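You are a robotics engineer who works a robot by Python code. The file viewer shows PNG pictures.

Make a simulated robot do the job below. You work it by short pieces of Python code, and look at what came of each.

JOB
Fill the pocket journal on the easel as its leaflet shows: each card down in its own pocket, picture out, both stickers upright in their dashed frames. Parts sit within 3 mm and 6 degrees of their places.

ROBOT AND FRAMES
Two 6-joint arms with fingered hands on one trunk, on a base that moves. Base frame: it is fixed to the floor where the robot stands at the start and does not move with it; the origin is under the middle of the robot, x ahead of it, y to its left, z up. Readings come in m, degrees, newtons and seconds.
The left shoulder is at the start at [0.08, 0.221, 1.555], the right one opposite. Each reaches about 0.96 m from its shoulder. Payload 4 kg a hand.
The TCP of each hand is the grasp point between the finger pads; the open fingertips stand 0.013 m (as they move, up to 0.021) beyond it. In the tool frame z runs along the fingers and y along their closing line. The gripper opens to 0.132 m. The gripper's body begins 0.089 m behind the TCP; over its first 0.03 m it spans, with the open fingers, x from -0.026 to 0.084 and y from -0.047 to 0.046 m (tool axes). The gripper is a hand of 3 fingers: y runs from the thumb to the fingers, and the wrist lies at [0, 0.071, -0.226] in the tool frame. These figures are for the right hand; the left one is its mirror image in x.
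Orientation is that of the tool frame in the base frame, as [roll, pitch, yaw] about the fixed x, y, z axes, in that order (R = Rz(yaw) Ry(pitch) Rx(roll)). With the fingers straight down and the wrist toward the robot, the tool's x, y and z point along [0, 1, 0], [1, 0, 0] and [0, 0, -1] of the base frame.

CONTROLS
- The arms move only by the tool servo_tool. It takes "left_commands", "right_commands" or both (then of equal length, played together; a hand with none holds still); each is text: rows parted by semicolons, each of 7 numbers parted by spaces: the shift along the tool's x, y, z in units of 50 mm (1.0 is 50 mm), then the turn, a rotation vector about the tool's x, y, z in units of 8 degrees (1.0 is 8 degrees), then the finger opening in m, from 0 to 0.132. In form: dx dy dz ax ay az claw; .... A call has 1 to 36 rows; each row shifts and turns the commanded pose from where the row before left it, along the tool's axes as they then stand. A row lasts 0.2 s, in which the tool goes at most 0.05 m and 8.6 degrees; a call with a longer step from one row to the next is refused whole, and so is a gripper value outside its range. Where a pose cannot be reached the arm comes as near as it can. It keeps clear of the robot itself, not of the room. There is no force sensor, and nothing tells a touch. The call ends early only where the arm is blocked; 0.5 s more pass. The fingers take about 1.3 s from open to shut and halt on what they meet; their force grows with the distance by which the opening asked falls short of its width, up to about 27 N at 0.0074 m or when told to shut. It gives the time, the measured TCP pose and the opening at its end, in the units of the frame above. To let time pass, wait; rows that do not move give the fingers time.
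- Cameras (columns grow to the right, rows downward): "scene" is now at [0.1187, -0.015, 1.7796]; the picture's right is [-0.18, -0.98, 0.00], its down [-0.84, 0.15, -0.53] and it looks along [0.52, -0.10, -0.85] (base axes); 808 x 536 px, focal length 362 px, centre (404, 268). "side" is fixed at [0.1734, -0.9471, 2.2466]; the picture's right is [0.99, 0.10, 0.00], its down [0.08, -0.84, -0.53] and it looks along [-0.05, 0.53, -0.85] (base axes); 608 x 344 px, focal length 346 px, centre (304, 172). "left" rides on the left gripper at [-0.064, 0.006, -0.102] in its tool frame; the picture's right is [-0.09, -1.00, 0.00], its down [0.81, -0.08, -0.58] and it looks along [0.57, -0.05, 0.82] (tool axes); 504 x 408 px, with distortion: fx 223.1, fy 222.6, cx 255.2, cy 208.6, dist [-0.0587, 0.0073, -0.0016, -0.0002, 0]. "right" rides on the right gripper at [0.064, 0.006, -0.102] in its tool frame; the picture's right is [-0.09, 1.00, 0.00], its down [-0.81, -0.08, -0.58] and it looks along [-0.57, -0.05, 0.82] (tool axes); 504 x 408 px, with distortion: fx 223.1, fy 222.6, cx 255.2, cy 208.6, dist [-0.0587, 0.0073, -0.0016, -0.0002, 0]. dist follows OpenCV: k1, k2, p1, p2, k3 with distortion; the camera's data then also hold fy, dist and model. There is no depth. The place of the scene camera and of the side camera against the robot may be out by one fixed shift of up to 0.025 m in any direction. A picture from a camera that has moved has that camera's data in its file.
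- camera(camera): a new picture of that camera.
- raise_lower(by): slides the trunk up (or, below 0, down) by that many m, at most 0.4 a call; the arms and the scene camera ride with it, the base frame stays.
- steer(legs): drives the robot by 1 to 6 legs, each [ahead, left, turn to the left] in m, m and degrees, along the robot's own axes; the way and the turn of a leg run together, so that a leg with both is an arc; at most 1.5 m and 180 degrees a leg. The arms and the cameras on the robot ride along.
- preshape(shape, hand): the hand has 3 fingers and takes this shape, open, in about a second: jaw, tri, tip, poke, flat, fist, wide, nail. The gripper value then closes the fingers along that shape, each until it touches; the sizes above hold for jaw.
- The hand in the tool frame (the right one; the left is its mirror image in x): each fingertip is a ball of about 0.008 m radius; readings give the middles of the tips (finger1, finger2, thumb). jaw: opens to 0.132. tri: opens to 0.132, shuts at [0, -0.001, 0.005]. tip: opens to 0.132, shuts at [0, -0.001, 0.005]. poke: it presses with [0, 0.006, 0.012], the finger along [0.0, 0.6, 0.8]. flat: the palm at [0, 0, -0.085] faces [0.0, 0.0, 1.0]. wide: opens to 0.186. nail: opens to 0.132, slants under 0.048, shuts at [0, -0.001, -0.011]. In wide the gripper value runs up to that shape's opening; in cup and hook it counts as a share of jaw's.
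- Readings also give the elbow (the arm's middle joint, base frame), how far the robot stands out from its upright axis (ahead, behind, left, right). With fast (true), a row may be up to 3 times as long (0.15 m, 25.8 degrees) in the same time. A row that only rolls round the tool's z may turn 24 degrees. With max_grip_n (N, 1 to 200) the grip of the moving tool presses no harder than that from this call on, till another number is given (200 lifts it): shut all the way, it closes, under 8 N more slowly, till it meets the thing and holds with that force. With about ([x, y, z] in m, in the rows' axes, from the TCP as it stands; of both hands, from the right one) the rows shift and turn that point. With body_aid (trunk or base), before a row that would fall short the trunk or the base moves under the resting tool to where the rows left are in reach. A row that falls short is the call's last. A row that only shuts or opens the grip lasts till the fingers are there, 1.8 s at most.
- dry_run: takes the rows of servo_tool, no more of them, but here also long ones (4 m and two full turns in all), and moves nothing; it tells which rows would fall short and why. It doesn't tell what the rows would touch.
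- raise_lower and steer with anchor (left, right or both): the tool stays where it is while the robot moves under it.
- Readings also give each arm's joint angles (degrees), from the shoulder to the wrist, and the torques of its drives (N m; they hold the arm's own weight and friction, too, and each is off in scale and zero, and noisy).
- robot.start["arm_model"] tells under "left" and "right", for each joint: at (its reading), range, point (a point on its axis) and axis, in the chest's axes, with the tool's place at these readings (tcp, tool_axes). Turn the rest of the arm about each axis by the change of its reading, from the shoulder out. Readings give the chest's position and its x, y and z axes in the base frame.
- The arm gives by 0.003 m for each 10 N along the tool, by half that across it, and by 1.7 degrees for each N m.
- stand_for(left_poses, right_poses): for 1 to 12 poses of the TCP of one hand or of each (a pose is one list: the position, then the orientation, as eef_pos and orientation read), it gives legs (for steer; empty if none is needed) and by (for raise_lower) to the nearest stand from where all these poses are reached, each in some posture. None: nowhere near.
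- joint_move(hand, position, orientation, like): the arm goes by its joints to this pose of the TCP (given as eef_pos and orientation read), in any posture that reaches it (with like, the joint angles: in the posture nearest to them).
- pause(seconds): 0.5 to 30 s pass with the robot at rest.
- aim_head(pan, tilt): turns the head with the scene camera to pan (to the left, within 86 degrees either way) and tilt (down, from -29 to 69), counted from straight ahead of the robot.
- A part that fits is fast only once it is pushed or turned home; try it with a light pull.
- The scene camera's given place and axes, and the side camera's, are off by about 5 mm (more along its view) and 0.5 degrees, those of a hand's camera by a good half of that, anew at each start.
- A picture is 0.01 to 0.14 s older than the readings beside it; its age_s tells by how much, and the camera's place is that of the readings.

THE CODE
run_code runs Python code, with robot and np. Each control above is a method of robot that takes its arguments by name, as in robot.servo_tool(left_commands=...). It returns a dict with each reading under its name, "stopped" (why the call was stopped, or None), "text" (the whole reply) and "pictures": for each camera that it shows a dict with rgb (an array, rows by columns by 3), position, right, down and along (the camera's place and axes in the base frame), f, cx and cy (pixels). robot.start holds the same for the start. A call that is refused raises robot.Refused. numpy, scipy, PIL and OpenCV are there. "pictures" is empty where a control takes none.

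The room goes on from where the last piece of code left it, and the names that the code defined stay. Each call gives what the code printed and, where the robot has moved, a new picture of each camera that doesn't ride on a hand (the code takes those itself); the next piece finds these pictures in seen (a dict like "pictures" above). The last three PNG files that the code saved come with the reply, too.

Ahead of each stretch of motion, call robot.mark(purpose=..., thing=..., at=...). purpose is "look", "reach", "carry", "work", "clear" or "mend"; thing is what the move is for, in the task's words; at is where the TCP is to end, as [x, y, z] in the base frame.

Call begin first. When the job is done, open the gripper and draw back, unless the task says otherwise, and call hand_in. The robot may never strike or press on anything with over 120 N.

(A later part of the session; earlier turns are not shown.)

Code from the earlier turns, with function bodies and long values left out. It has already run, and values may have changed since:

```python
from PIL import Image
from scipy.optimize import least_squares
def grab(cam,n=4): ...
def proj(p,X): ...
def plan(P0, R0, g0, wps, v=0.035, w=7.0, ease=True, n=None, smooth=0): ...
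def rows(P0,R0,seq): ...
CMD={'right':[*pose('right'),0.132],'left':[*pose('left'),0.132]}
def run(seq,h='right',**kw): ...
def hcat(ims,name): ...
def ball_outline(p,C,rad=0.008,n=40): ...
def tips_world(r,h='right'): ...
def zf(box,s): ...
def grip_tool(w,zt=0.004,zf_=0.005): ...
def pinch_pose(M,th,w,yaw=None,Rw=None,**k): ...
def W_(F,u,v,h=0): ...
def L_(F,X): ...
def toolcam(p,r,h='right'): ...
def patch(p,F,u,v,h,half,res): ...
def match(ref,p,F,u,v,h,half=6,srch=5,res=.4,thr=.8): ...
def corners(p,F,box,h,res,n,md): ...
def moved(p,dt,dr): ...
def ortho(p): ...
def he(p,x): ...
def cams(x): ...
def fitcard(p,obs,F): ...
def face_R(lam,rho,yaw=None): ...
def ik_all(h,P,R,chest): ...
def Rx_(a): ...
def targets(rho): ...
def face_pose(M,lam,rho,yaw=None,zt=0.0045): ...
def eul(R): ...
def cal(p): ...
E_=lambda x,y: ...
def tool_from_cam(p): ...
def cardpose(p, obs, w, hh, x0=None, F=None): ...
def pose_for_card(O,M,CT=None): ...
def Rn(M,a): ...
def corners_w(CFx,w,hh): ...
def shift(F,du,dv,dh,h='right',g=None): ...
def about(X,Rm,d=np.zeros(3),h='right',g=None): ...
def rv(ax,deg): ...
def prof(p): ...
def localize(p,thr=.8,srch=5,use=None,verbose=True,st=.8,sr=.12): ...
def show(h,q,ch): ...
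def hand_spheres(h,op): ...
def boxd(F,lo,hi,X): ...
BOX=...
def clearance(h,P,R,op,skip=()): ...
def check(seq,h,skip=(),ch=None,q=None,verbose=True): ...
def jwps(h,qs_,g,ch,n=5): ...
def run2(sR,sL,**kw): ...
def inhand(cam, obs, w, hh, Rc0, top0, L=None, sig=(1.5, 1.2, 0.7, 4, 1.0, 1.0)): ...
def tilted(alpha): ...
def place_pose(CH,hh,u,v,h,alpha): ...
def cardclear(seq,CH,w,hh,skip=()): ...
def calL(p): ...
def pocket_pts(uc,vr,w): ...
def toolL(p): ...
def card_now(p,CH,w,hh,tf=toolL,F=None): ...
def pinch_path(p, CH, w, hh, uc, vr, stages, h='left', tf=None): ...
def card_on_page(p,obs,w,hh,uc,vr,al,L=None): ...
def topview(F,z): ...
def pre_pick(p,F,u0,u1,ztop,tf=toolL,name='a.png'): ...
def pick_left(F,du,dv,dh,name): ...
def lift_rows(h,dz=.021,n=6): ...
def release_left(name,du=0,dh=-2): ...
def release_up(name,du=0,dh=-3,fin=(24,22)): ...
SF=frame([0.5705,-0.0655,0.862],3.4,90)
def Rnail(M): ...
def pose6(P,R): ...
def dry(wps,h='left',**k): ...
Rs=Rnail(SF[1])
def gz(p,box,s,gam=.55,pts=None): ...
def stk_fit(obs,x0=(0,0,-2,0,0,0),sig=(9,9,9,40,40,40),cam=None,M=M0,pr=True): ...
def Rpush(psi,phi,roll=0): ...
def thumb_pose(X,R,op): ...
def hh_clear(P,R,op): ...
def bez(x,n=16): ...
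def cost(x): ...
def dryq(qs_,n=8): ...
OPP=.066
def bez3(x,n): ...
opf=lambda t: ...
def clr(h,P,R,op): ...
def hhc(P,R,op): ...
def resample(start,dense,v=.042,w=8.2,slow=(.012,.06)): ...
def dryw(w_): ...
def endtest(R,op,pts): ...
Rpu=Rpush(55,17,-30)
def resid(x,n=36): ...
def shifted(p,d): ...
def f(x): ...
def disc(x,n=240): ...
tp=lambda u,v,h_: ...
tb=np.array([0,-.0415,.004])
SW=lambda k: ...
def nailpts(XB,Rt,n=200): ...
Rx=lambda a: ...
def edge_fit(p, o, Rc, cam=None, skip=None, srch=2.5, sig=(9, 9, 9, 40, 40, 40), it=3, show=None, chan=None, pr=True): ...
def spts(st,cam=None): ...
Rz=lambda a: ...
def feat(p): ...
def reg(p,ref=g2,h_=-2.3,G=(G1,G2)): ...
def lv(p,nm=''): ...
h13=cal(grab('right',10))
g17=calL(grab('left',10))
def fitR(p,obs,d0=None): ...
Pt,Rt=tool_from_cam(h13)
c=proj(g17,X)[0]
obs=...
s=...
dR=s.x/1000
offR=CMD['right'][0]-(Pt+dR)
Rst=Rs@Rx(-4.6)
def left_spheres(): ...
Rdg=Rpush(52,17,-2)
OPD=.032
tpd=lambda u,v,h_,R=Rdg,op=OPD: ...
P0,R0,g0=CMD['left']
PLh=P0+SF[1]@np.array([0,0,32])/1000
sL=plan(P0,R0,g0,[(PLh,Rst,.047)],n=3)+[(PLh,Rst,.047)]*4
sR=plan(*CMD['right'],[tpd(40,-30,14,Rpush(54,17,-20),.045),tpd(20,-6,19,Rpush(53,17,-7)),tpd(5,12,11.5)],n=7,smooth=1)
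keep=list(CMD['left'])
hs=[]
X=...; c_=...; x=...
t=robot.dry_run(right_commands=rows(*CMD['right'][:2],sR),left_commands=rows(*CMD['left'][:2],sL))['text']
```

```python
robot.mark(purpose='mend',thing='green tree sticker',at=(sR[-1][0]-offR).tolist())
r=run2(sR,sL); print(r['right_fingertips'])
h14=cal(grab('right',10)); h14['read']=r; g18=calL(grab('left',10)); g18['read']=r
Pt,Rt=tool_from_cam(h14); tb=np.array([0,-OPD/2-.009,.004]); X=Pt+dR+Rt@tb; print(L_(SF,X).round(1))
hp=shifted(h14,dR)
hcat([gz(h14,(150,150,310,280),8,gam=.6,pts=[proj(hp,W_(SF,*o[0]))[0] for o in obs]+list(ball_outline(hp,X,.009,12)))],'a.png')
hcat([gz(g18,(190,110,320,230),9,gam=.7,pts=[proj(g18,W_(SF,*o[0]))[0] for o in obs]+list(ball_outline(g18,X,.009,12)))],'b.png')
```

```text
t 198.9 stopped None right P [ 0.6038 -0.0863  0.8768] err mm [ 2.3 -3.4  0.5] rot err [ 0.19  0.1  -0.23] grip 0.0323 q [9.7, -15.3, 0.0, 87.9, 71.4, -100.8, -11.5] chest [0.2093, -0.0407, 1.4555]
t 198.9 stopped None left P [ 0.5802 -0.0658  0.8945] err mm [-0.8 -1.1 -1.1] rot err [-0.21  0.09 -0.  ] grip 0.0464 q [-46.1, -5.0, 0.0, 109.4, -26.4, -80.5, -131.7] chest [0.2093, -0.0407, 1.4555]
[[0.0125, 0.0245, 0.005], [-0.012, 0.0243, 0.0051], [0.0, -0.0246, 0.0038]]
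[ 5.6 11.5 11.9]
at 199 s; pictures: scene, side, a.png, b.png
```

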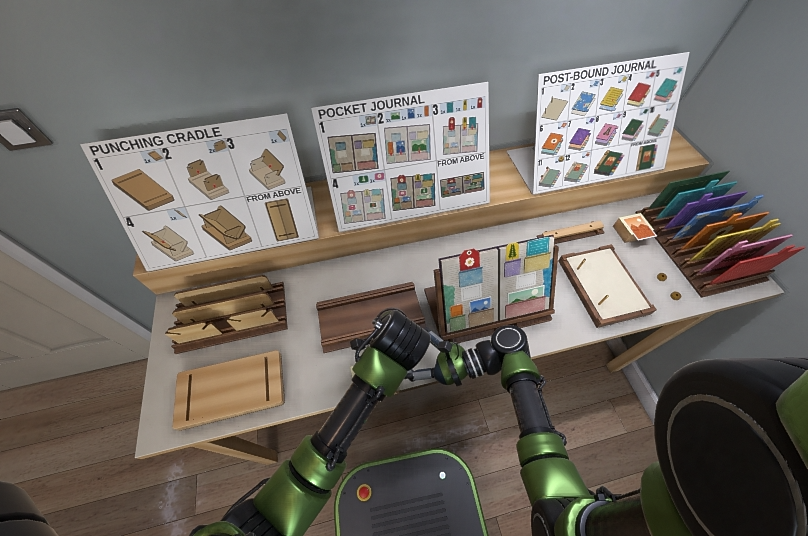

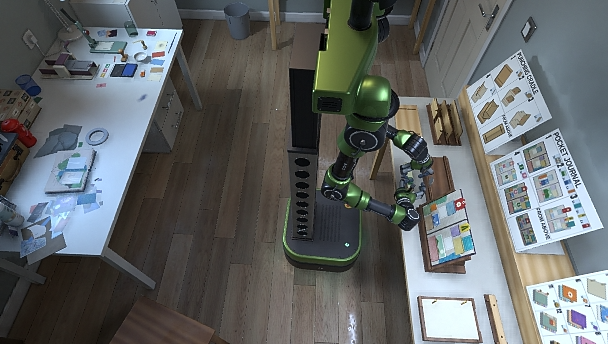

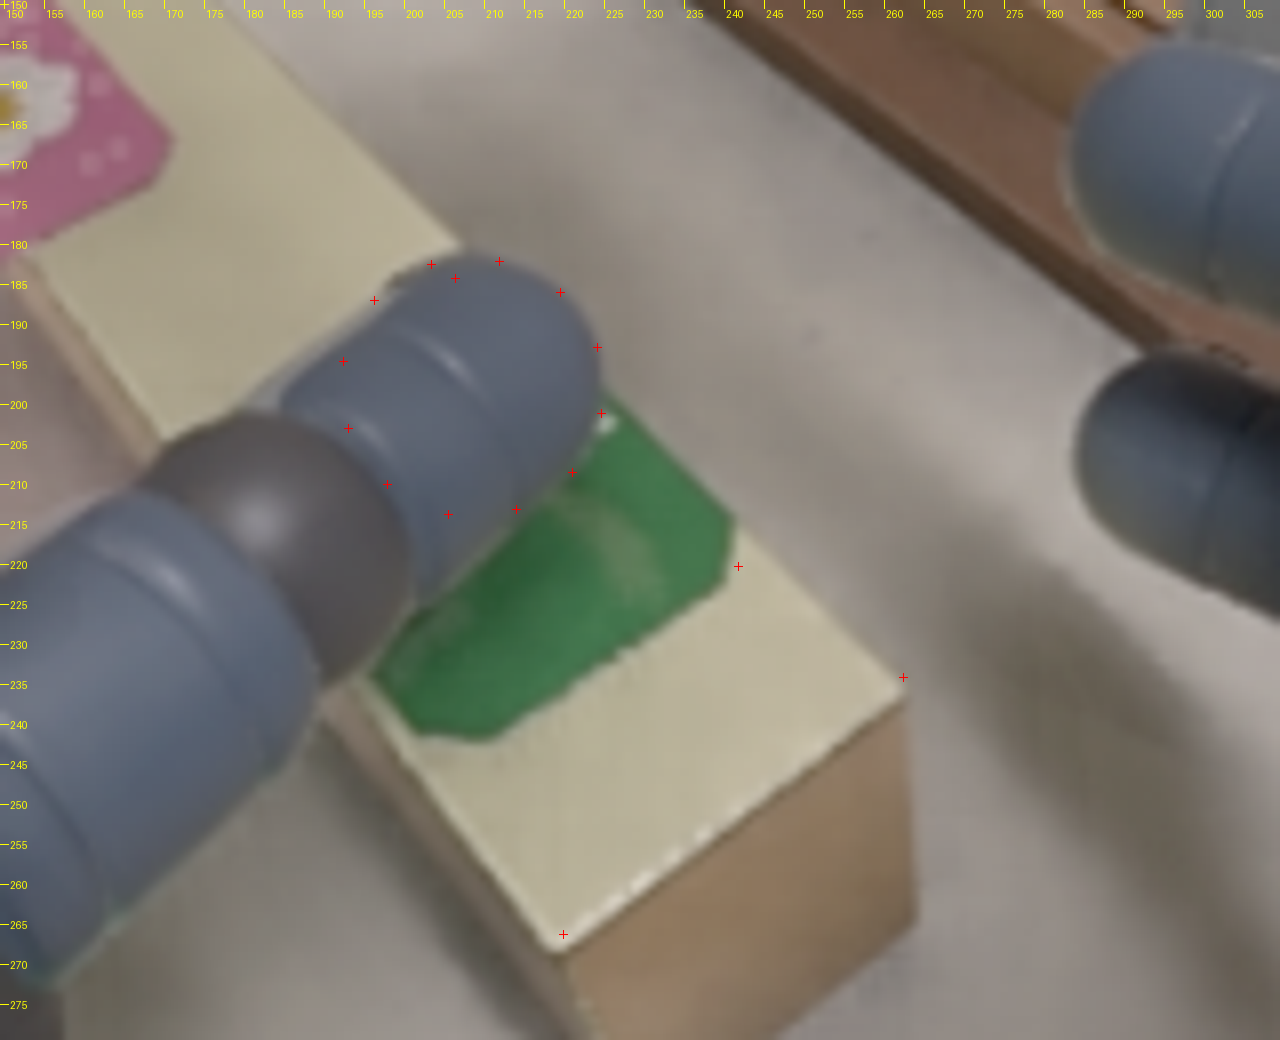

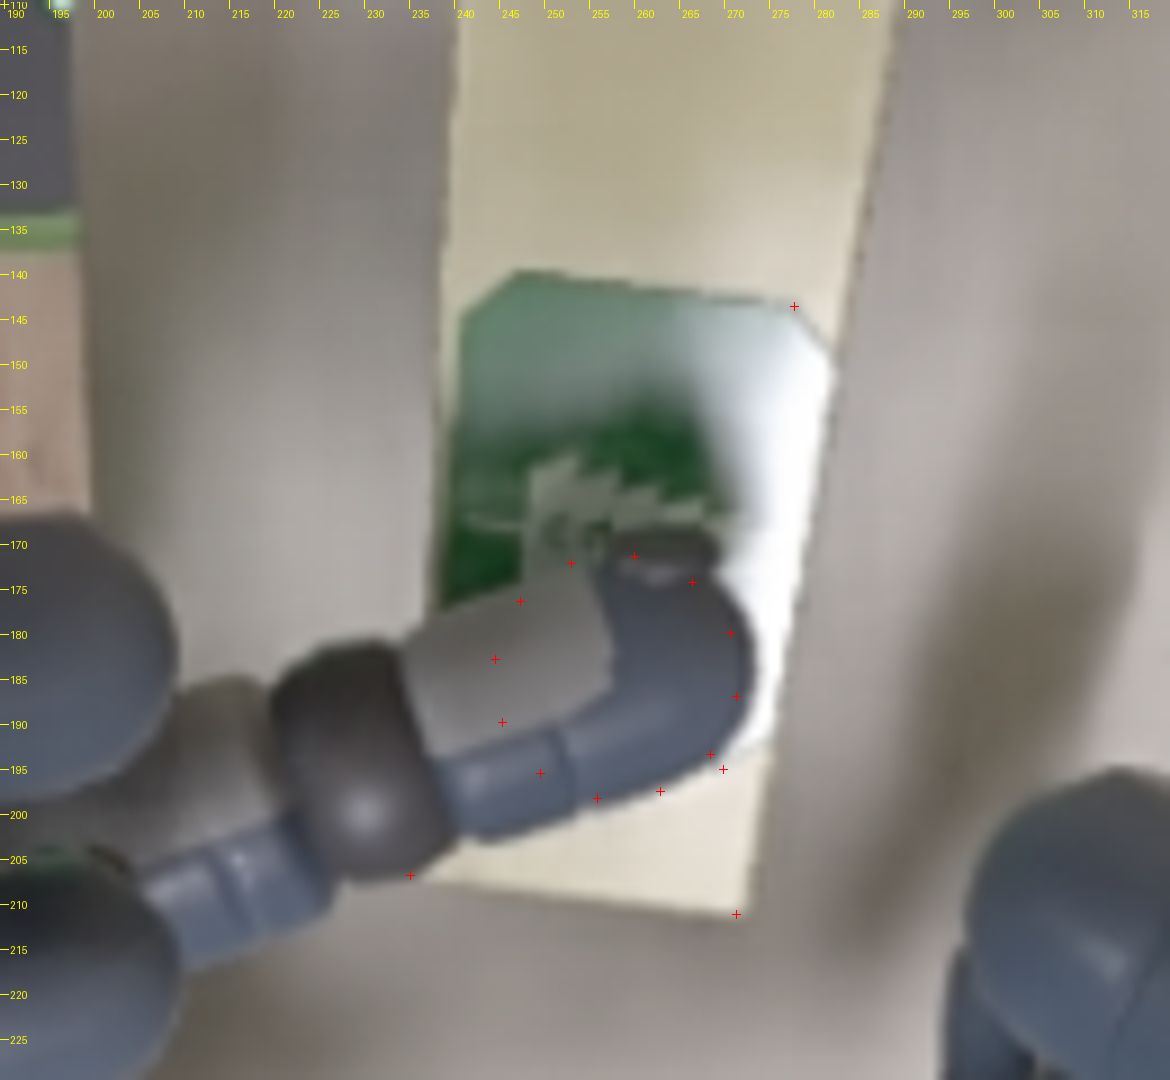

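```python
seq=[shift(SF,-1,0,-3.5),shift(SF,-2,0,-6.5),shift(SF,-2,0,-8.2),shift(SF,-2,-2,-8.2),shift(SF,-2,-5,-8.2),shift(SF,-2,-8,-8.2),shift(SF,-2,-9.5,-8.2)]
robot.mark(purpose='mend',thing='green tree sticker',at=(seq[-1][0]-offR).tolist())
r=run(seq,'right'); print(r['right_fingertips'])
h15=cal(grab('right',10)); h15['read']=r; g19=calL(grab('left',10)); g19['read']=r
hcat([gz(h15,(150,150,310,280),7,gam=.6)],'a.png')
hcat([gz(g19,(190,110,320,230),8,gam=.7)],'b.png')
```

```text
t 200.8 stopped None right P [ 0.5954 -0.0843  0.8705] err mm [ 3.5 -2.8  2.4] rot err [ 0.51 -0.14 -0.42] grip 0.0319 q [9.8, -15.9, 0.0, 87.0, 71.5, -100.3, -13.2] chest [0.2093, -0.0404, 1.4555]
[[0.0125, 0.0245, 0.005], [-0.012, 0.0243, 0.0051], [0.0003, -0.0241, 0.0044]]
at 201 s; pictures: scene, side, a.png, b.png
```

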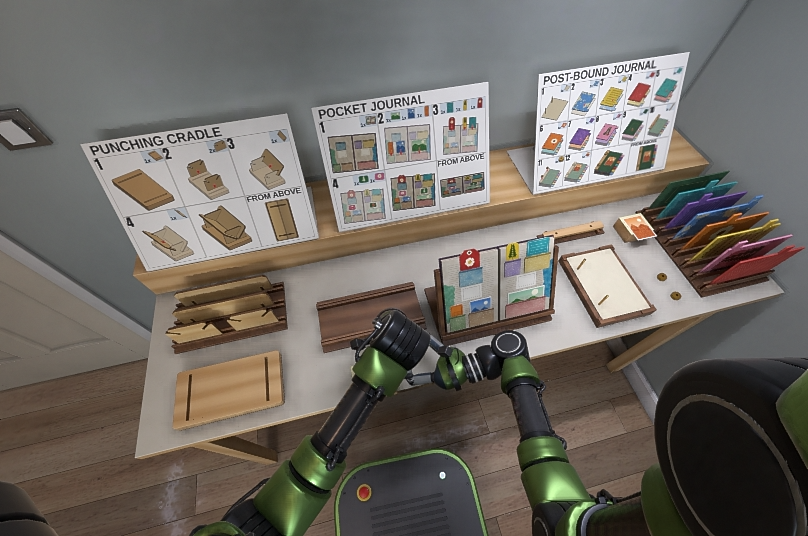

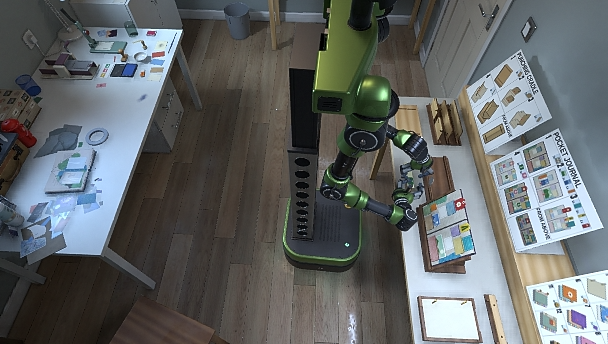

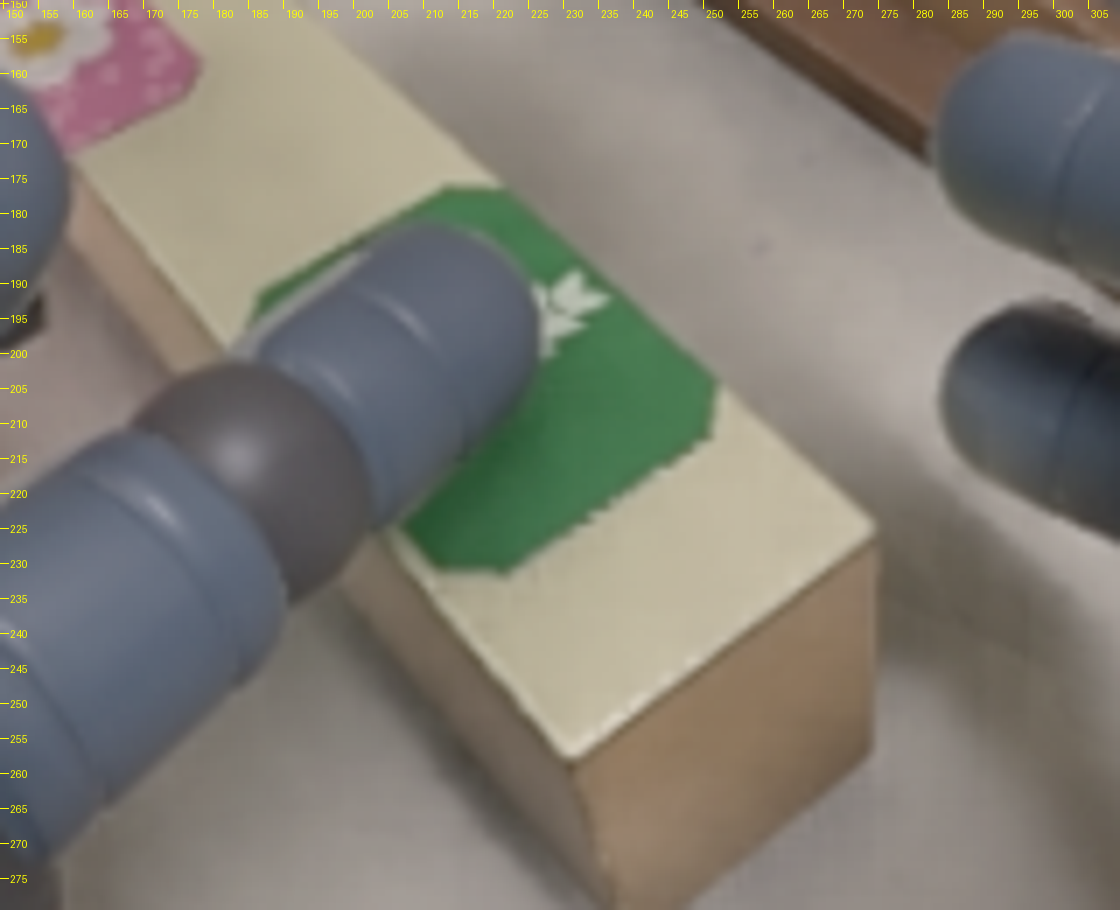

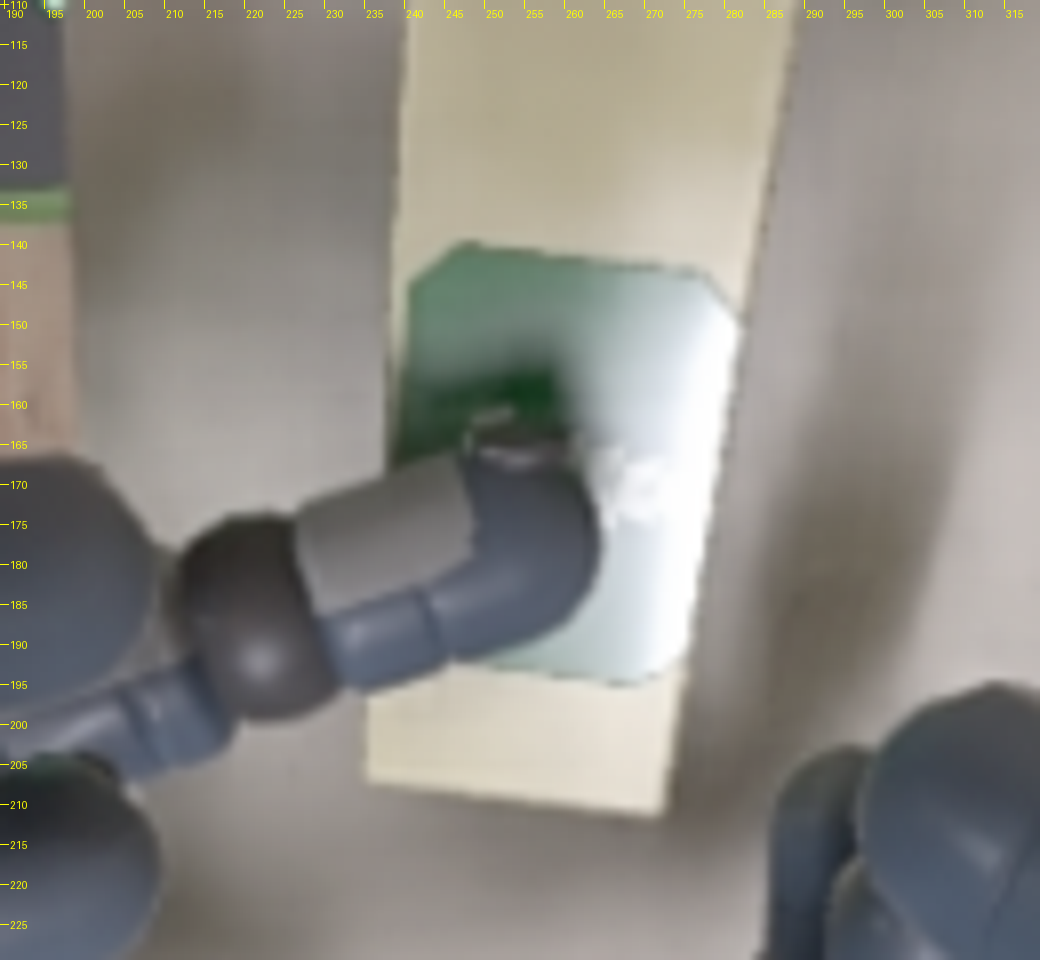

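```python
wp=[shift(SF,0,2,5),shift(SF,-1,24,5),shift(SF,-1.5,29,2),shift(SF,-1.5,29,-.4)]
seq=plan(*CMD['right'],wp,n=6,ease=False)+[shift(SF,-1.5,v,-.4) for v in(26,23,20,17.5,15.5)]
for x in seq:
    c_,rad=hand_spheres('right',OPD); X=x[0]-offR+c_@x[1].T; print(hh_clear(x[0]-offR,x[1],x[2])[0],min((round((boxd(*b,X[1:])-rad[1:]*1000).min(),1),k) for k,b in BOX.items() if k!='block'),end='; ')
print(dryw(seq))
```

```text
12.8 (np.float64(19.5), 'easelbase'); 13.0 (np.float64(18.2), 'easelbase'); 10.4 (np.float64(15.0), 'ledge'); 8.9 (np.float64(11.8), 'ledge'); 9.6 (np.float64(9.0), 'ledge'); 13.5 (np.float64(5.5), 'ledge'); 13.3 (np.float64(6.3), 'ledge'); 13.3 (np.float64(7.4), 'ledge'); 13.5 (np.float64(8.9), 'ledge'); 13.9 (np.float64(10.4), 'ledge'); 14.4 (np.float64(11.7), 'ledge'); every row is in reach
at 201 s; pictures: scene, side
```

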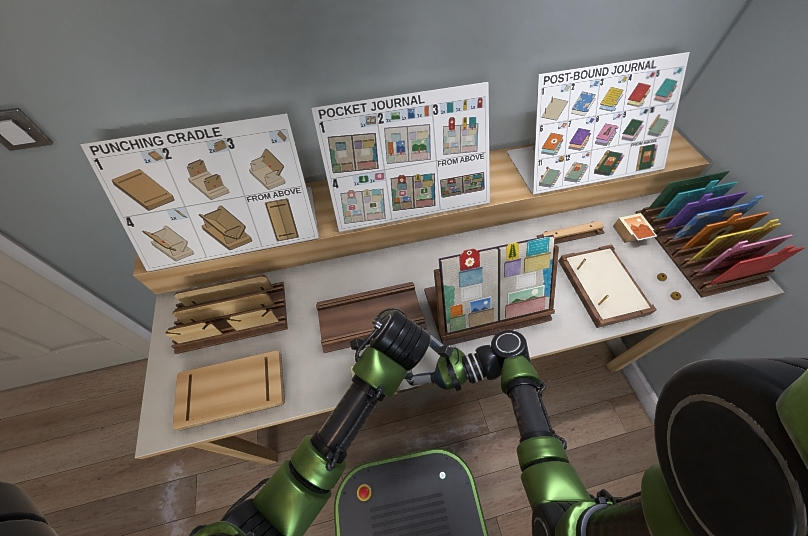

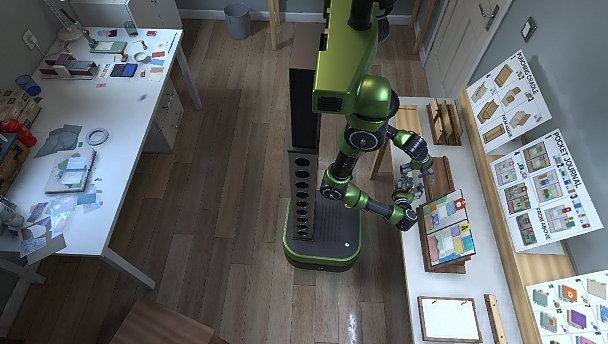

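```python
P0,R0,g0=CMD['right']; XT0=P0+R0@tb; Rdg2=Rpush(45,17,-2)
tq=lambda du,dv,dh,R=Rdg2:(XT0+SF[1]@np.array([du,dv,dh])/1000-R@tb,R,OPD)
seq=plan(P0,R0,g0,[tq(0,2,5,R0),tq(-1,24,5),tq(-1.5,29,2),tq(-1.5,29,-.4)],n=6,ease=False)+[tq(-1.5,v,-.4) for v in(26,23,20,17.5,15.5)]
cl=[]
for x in seq:
    c_,rad=hand_spheres('right',OPD); X=x[0]-offR+c_@x[1].T; cl.append((float(hh_clear(x[0]-offR,x[1],x[2])[0]),min((float(round((boxd(*b,X[1:])-rad[1:]*1000).min(),1)),k) for k,b in BOX.items() if k!='block')))
print(min(c[0] for c in cl),min(c[1] for c in cl)); t=dryw(seq); print(t)
if t.startswith('every') and min(c[1] for c in cl)[0]>9:
    robot.mark(purpose='mend',thing='green tree sticker',at=(seq[-1][0]-offR).tolist())
    r=run(seq,'right'); print(r['right_fingertips'])
    h16=cal(grab('right',10)); h16['read']=r; g20=calL(grab('left',10)); g20['read']=r
    hcat([gz(h16,(130,150,290,280),7,gam=.6)],'a.png')
    hcat([gz(g20,(190,110,320,230),8,gam=.7)],'b.png')
```

```text
6.5 (11.7, 'ledge')
every row is in reach
t 203.5 stopped None right P [ 0.6095 -0.0848  0.8688] err mm [ 4.5 -3.6  1.1] rot err [ 0.34 -0.06 -0.42] grip 0.0309 q [7.9, -18.0, 0.0, 88.6, 74.5, -92.1, -11.1] chest [0.2093, -0.0406, 1.4555]
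[[0.0125, 0.0245, 0.005], [-0.012, 0.0243, 0.0051], [0.0003, -0.0241, 0.0044]]
at 204 s; pictures: scene, side, a.png, b.png
```

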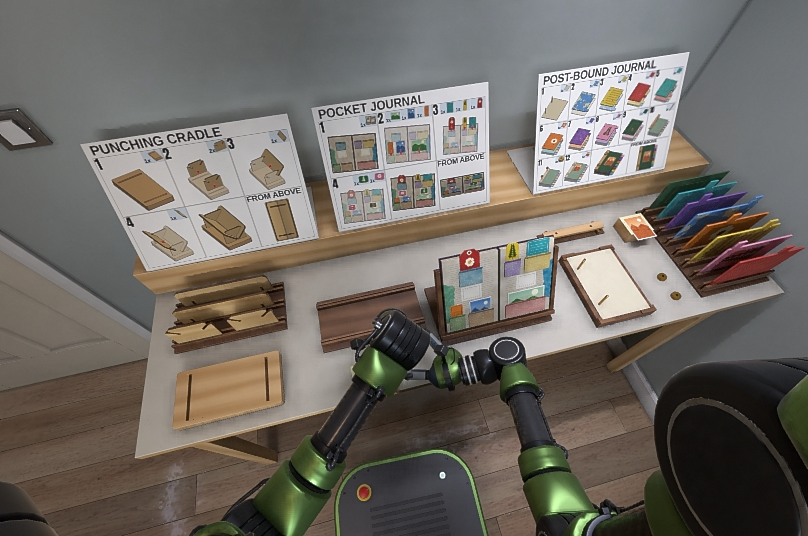

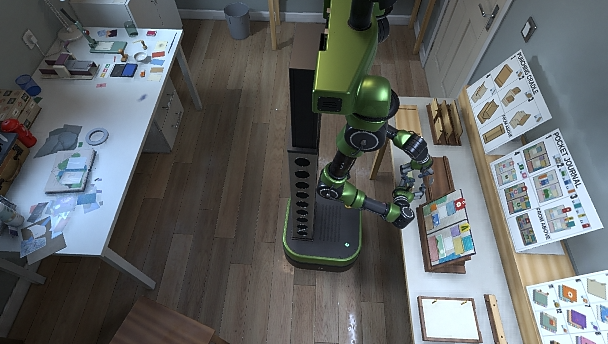

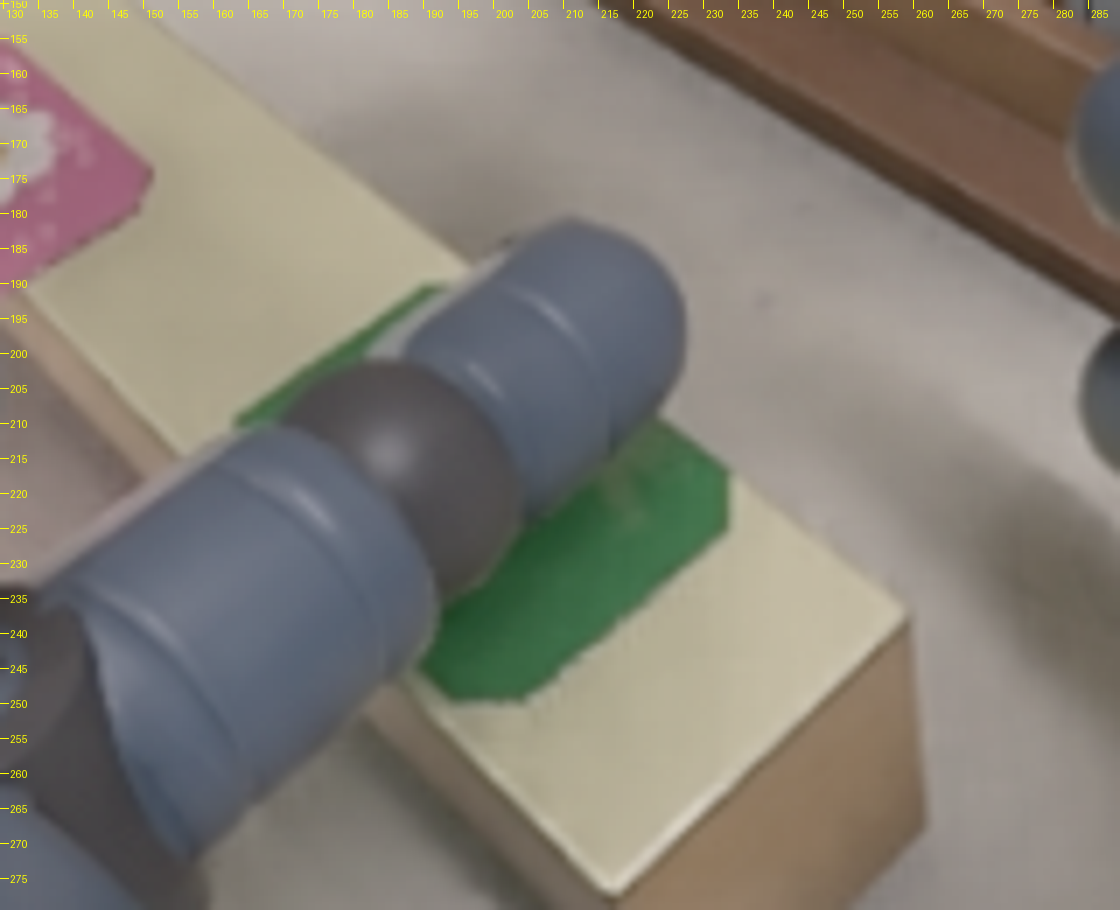

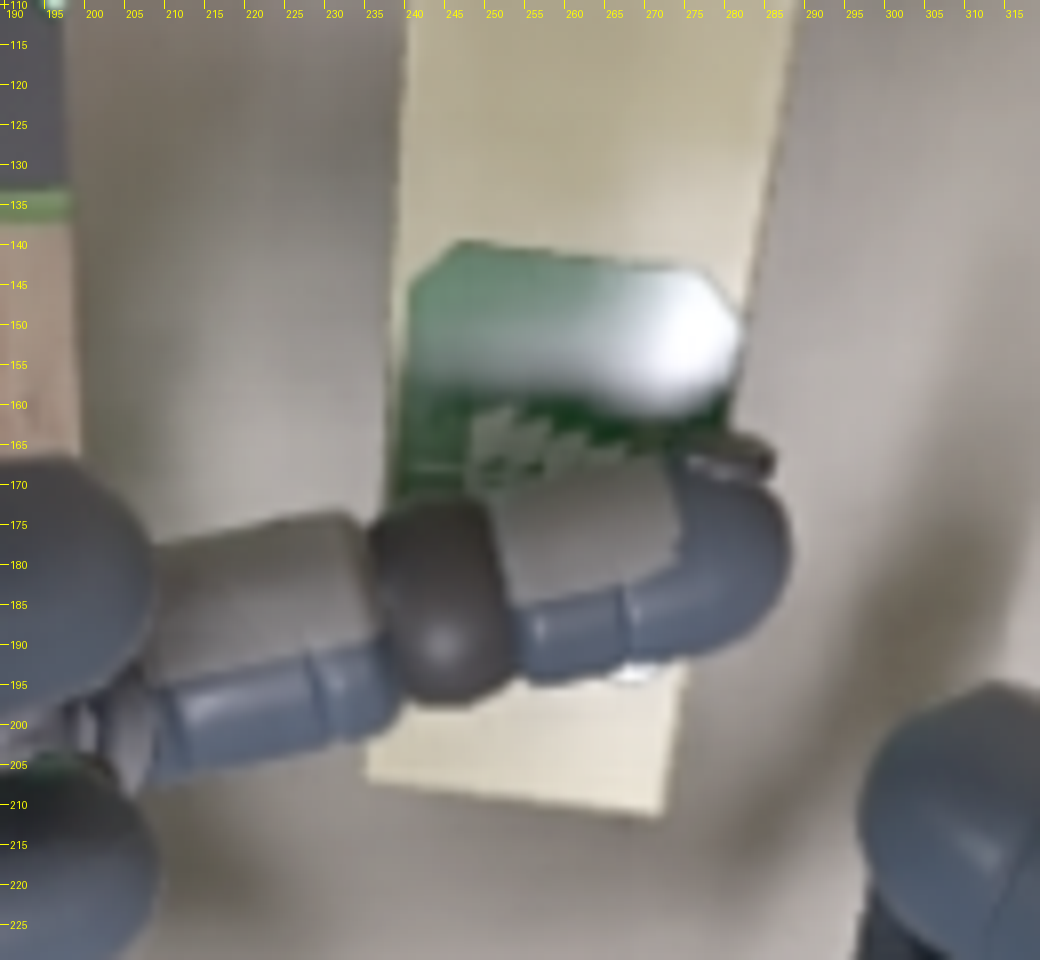

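```python
def pair(gl,hr,cl,cr,ball_l,ball_r):
    # unknown: shifts of both cameras against the block frame; cl, cr: lists of (SF point, pixel)
    def f(x):
        a=shifted(gl,x[:3]/1000); b=shifted(hr,x[3:6]/1000); X=W_(SF,*x[6:9]); Pt,Rt=tool_from_cam(b)
        return np.r_[np.ravel([proj(a,W_(SF,*p_))[0]-uv for p_,uv in cl])/.4,np.ravel([proj(b,W_(SF,*p_))[0]-uv for p_,uv in cr])/.4,(proj(a,X)[0]-ball_l)/.5,(proj(b,X)[0]-ball_r)/.5,(X-Pt-Rt@tb)*1000/1.5,x[:6]/5]
    s=least_squares(f,np.r_[0,0,0,dR*1000,3,20,6]); print(s.x.round(1),'res',s.fun.round(1)); print('sd',np.sqrt(np.diag(np.linalg.inv(s.jac.T@s.jac))).round(1)); return s.x
TRs_,TLs_,BLs_,BRs_=(21,21.1,-2.7),(-19,21.1,-2.7),(-19,0.5,-2.7),(21,.5,-2.7)
FR,BR=(36.2,-4.9,-3.2),(36.0,24.2,-3.2)
x=pair(g20,h16,[(FR,(235.3,207.0)),(BR,(272.6,211.5)),(TLs_,(277.5,143.3)),(BLs_,(246.8,139.5))],[(FR,(217,277.5)),(BR,(259.3,236.5)),(TRs_,(233.8,225.5)),(BRs_,(205,249.8)),(BLs_,(163,209.5)),(TLs_,(190,190.5))],(275.3,178.0),(210.8,197.3))
x=pair(g19,h15,[(FR,(235.3,207.0)),(BR,(272.6,211.5)),(TLs_,(277.5,143.3)),(BLs_,(246.8,139.5))],[(FR,(231,258.3)),(BR,(274.8,224.7)),(TRs_,(251,211.7)),(BRs_,(222,231.7)),(BLs_,(186.5,191.3)),(TLs_,(213.3,176))],(251.5,178.5),(210.2,197.3))
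hcat([gz(g20,(250,150,300,200),12,gam=.5),gz(h16,(190,175,240,225),12,gam=.5)],'a.png')
```

```text
[-0.2 -0.6 -1.   1.1 -0.9 -0.4  2.2 22.2  5.1] res [-0.1  0.2 -2.4 -0.2  1.9  0.1  0.4  0.1 -1.3  0.4 -2.1  2.1  1.3 -1.8 -0.2  0.8  0.4 -0.2  2.3 -1.6 -0.3 -0.2  0.1 -0.1  0.7 -0.5  0.3 -0.  -0.1 -0.2  0.2
 -0.2 -0.1]
sd [0.1 0.4 0.8 0.1 0.3 0.4 0.3 0.2 0.4]
[-0.2 -0.7 -1.   1.5 -1.6 -0.7  4.   6.3  6.6] res [-0.1  0.2 -2.4 -0.2  1.9  0.2  0.4  0.2 -1.3 -0.5 -2.2  1.4  2.3 -0.8  0.1  0.5 -0.1  0.1  1.3 -0.8 -0.3 -0.5  0.3 -0.   0.3 -1.1  1.1 -0.  -0.1 -0.2  0.3
 -0.3 -0.1]
sd [0.1 0.4 0.8 0.1 0.3 0.4 0.3 0.2 0.4]
at 204 s; pictures: a.png
```

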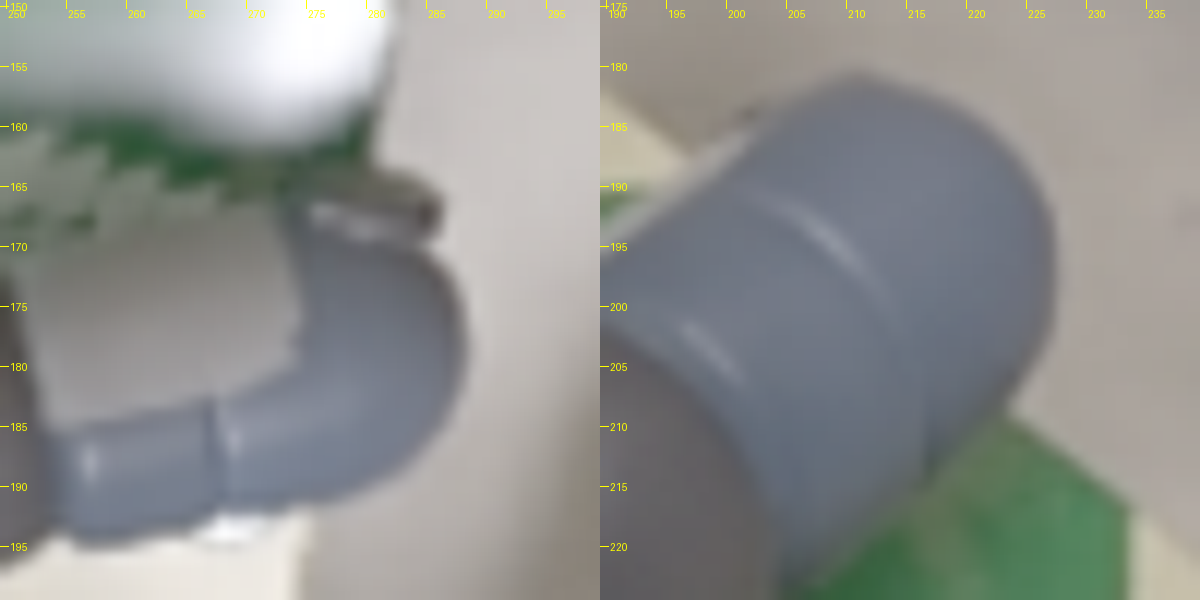

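```python
dR=np.array([1.2,-1.1,-.5])/1000; Pt,Rt=tool_from_cam(h16); offR=CMD['right'][0]-(Pt+dR)-np.array([-.002,0,-.001]); print(offR*1000)
Pl,Rl=toolL(g20); Pl=Pl+np.array([-.2,-.6,-1.0])/1000; offL=CMD['left'][0]-Pl; print(offL*1000)
ntip=lambda op:np.array([0,-(op/2+.009)+.0046,-.0001])
print('thumb nail now',L_(SF,Pl+Rl@ntip(.0464)).round(1))
ln=lambda u,v,h_,R=Rst,op=.047:(W_(SF,u,v,h_)-R@ntip(op-.0006)+offL,R,op)
tpd=lambda u,v,h_,R,op:(thumb_pose(W_(SF,u,v,h_),R,op)+offR,R,op)
P0,R0,g0=CMD['right']
sR=plan(P0,R0,g0,[(P0+[0,0,.006],R0,g0),tpd(16,-6,17,Rpush(49,17,-7),OPD),tpd(38,-34,14,Rpush(54,17,-22),.04),tpd(52,-44,4,Rpu,.05)],n=8,smooth=1)
sL=[CMD['left']]*4+plan(*CMD['left'],[ln(-25,21.5,8),ln(-26,21.3,1.5)],n=4)
keep=list(CMD['left']); hs=[]
for a_,b_ in zip(sL,sR): CMD['left']=list(a_); hs.append((float(hh_clear(b_[0]-offR,b_[1],b_[2])[0]),clearance('right',b_[0]-offR,b_[1],b_[2])))
CMD['left']=keep; print(hs)
t=robot.dry_run(right_commands=rows(*CMD['right'][:2],sR),left_commands=rows(*CMD['left'][:2],sL))['text']; print(t[:100])
if t.startswith('every') and min(x[0] for x in hs)>5:
    robot.mark(purpose='mend',thing='green tree sticker',at=(sL[-1][0]).tolist())
    r=run2(sR,sL); print(r['left_fingertips'])
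    h17=cal(grab('right',10)); h17['read']=r; g21=calL(grab('left',10)); g21['read']=r
    hcat([gz(h17,(150,85,290,200),8,gam=.6)],'a.png')
    hcat([gz(g21,(190,170,330,280),8,gam=.7)],'b.png')
```

```text
[-1.0427  4.0136  0.2304]
[0.1831 1.9796 1.3725]
thumb nail now [ 1.7 37.8 30.1]
[(10.0, (2.9, 'block', 0)), (9.1, (7.2, 'block', 0)), (15.4, (9.9, 'block', 0)), (16.7, (14.5, 'block', 0)), (21.7, (19.9, 'block', 0)), (33.2, (25.7, 'block', 0)), (46.9, (30.6, 'ledge', 5)), (51.9, (30.0, 'ledge', 5))]
every row is in reach
left fingertips at the last pose, as now bent (base frame): [[0.532, -0.029, 0
t 205.7 stopped None right P [ 0.5549 -0.1333  0.8841] err mm [ 0.6 -2.8  0.4] rot err [-0.08 -0.08 -0.08] grip 0.0501 q [20.7, -21.3, 0.0, 99.4, 50.4, -107.7, -39.3] chest [0.2091, -0.0406, 1.4555]
t 205.7 stopped None left P [ 0.5627 -0.0383  0.8663] err mm [-0.2 -0.4 -0.7] rot err [-0.21  0.09  0.1 ] grip 0.0464 q [-45.0, -10.2, 0.0, 109.6, -26.4, -75.6, -130.4] chest [0.2091, -0.0406, 1.4555]
[[-0.0112, 0.0317, -0.0105], [0.013, 0.0313, -0.011], [0.0003, -0.0333, -0.012]]
at 206 s; pictures: scene, side, a.png, b.png
```

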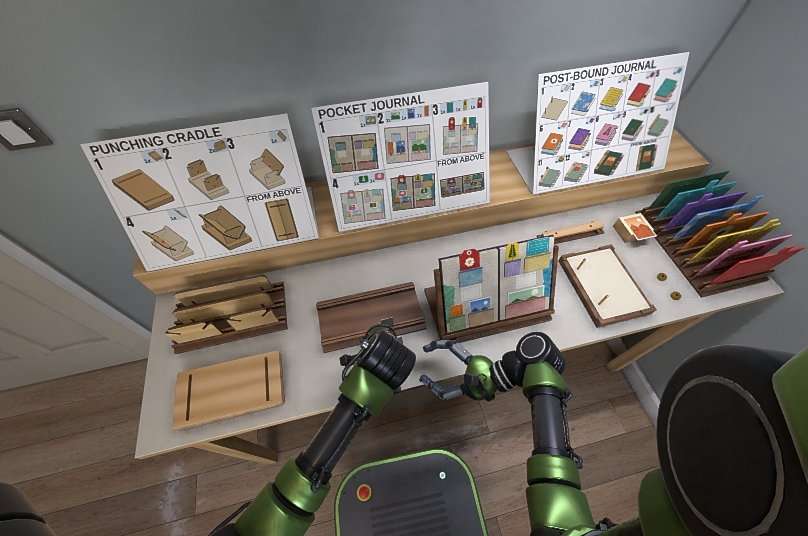

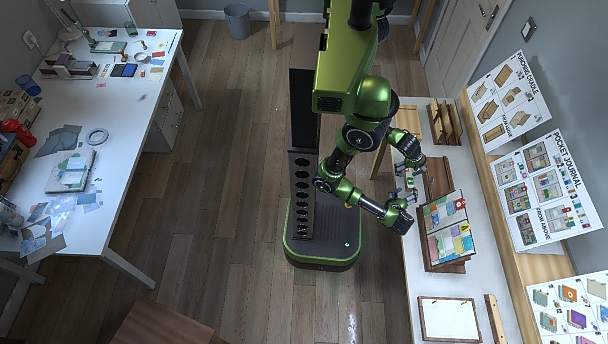

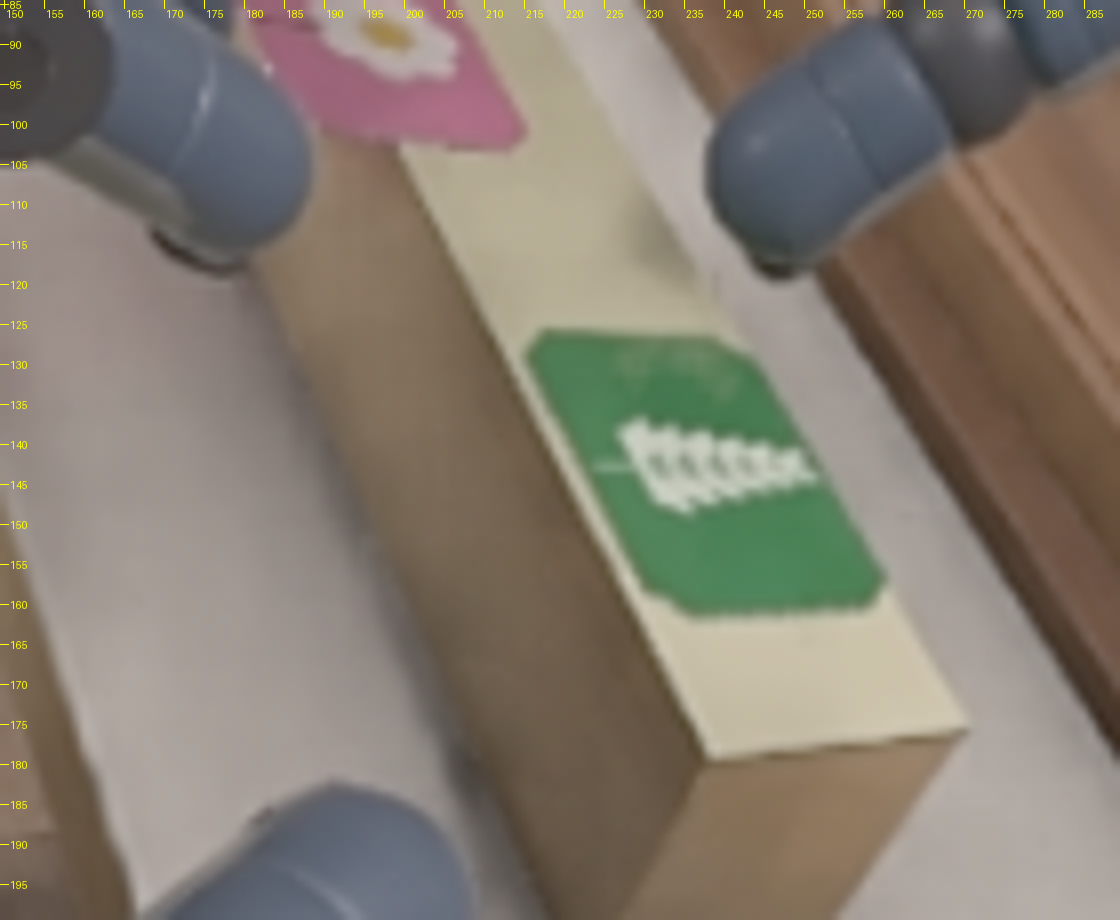

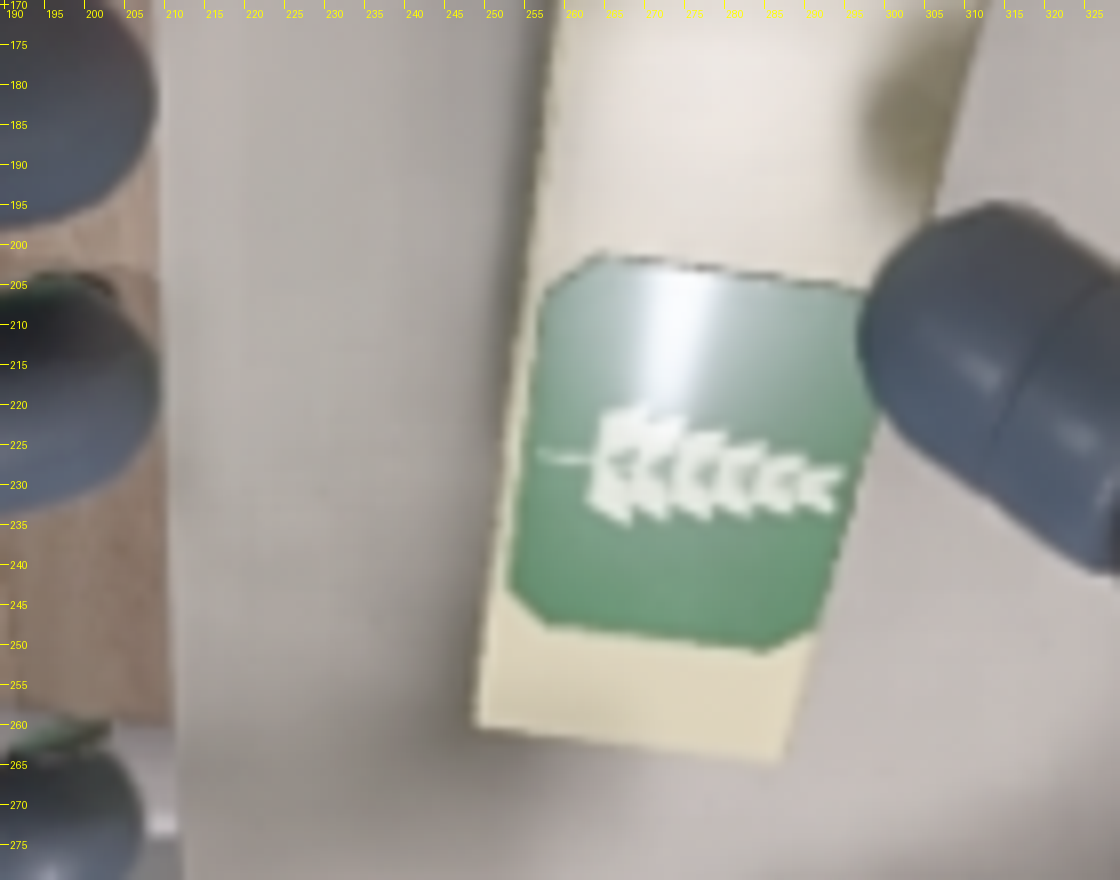

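```python
def pairL(gl,hr,cl,cr,balls,pr=True):
    # balls: (nominal place in the left tool, pixel left, pixel right)
    def f(x):
        a=shifted(gl,x[:3]/1000); b=shifted(hr,x[3:6]/1000); Pl,Rl=toolL(a); out=[np.ravel([proj(a,W_(SF,*p_))[0]-uv for p_,uv in cl])/.5,np.ravel([proj(b,W_(SF,*p_))[0]-uv for p_,uv in cr])/.5,x[:6]/5]
        for i,(n0,ul,ur) in enumerate(balls):
            X=W_(SF,*x[6+3*i:9+3*i]); out+=[(proj(a,X)[0]-ul)/.5,(proj(b,X)[0]-ur)/.5,(X-Pl-Rl@np.array(n0))*1000/1.0]
        return np.concatenate(out)
    Pl,Rl=toolL(gl); s=least_squares(f,np.r_[0,0,0,dR*1000,np.ravel([L_(SF,Pl+Rl@np.array(b[0])) for b in balls])])
    if pr: print(s.x.round(1),'max res',np.abs(s.fun).max().round(1))
    return s.x
x=pairL(g21,h17,[(FR,(248.7,260.3)),(BR,(287.3,264.6)),(BLs_,(264.7,201.0)),(BRs_,(257.6,247.6)),(TRs_,(285.3,251))],[(FR,(237.8,179.5)),(BR,(270.5,175.8)),(TRs_,(257.8,160.2)),(BRs_,(235.5,161.7)),(BLs_,(217,125.6)),(TLs_,(238.5,126.5))],[((0,-.0325,-.0115),(313.6,212.3),(247.8,105.6)),((.012,.0313,-.0108),(195.3,218.3),(177.6,104.5))])
a=shifted(g21,x[:3]/1000); Pl,Rl=toolL(a); print('nail tip',L_(SF,W_(SF,*x[6:9])+Rl@[0,.0046,.0113]).round(1))
b=shifted(h17,x[3:6]/1000)
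print([proj(b,W_(SF,*x[6:9])+Rl@np.array(d)/1000)[0].round(1) for d in[(0,4.6,11.3),(4.8,0,10.3),(0,-4.8,9.3)]])
```

```text
[ -0.8  -0.2   0.4   0.5  -2.2  -0.2 -26.2  27.2  13.6 -14.4 -36.4  17. ] max res 1.6
nail tip [-26.1  21.7   2.7]
[array([238.1, 116.2]), array([245.1, 119.5]), array([247.7, 115.7])]
at 206 s; pictures: none, as the robot has not moved
```

```python
sh=lambda du,dv,dh,g=None:shift(SF,du,dv,dh,'left',g)
seq=[sh(0,-.5,-4),sh(0,-.8,-7)]+[sh(u,-.8,-7) for u in(2,5,8,12,17,22,27)]+[sh(29.5,-2.5,-7),sh(29.5,-5,-7)]
robot.mark(purpose='mend',thing='green tree sticker',at=(seq[-1][0]).tolist())
r=run(seq,'left'); print(r['left_fingertips'])
h18=cal(grab('right',10)); h18['read']=r; g22=calL(grab('left',10)); g22['read']=r
hcat([gz(h18,(150,105,290,200),8,gam=.6)],'a.png')
hcat([gz(g22,(190,140,330,260),8,gam=.7)],'b.png')
```

```text
t 208.4 stopped None left P [ 0.5604 -0.0687  0.8598] err mm [ 0.7 -1.  -0.2] rot err [-0.18 -0.31  0.2 ] grip 0.0474 q [-49.1, -7.1, 0.0, 105.7, -28.3, -76.5, -126.2] chest [0.2094, -0.0403, 1.4555]
[[-0.0112, 0.0317, -0.0105], [0.013, 0.0313, -0.011], [0.0, -0.0354, -0.0112]]
at 208 s; pictures: scene, side, a.png, b.png
```

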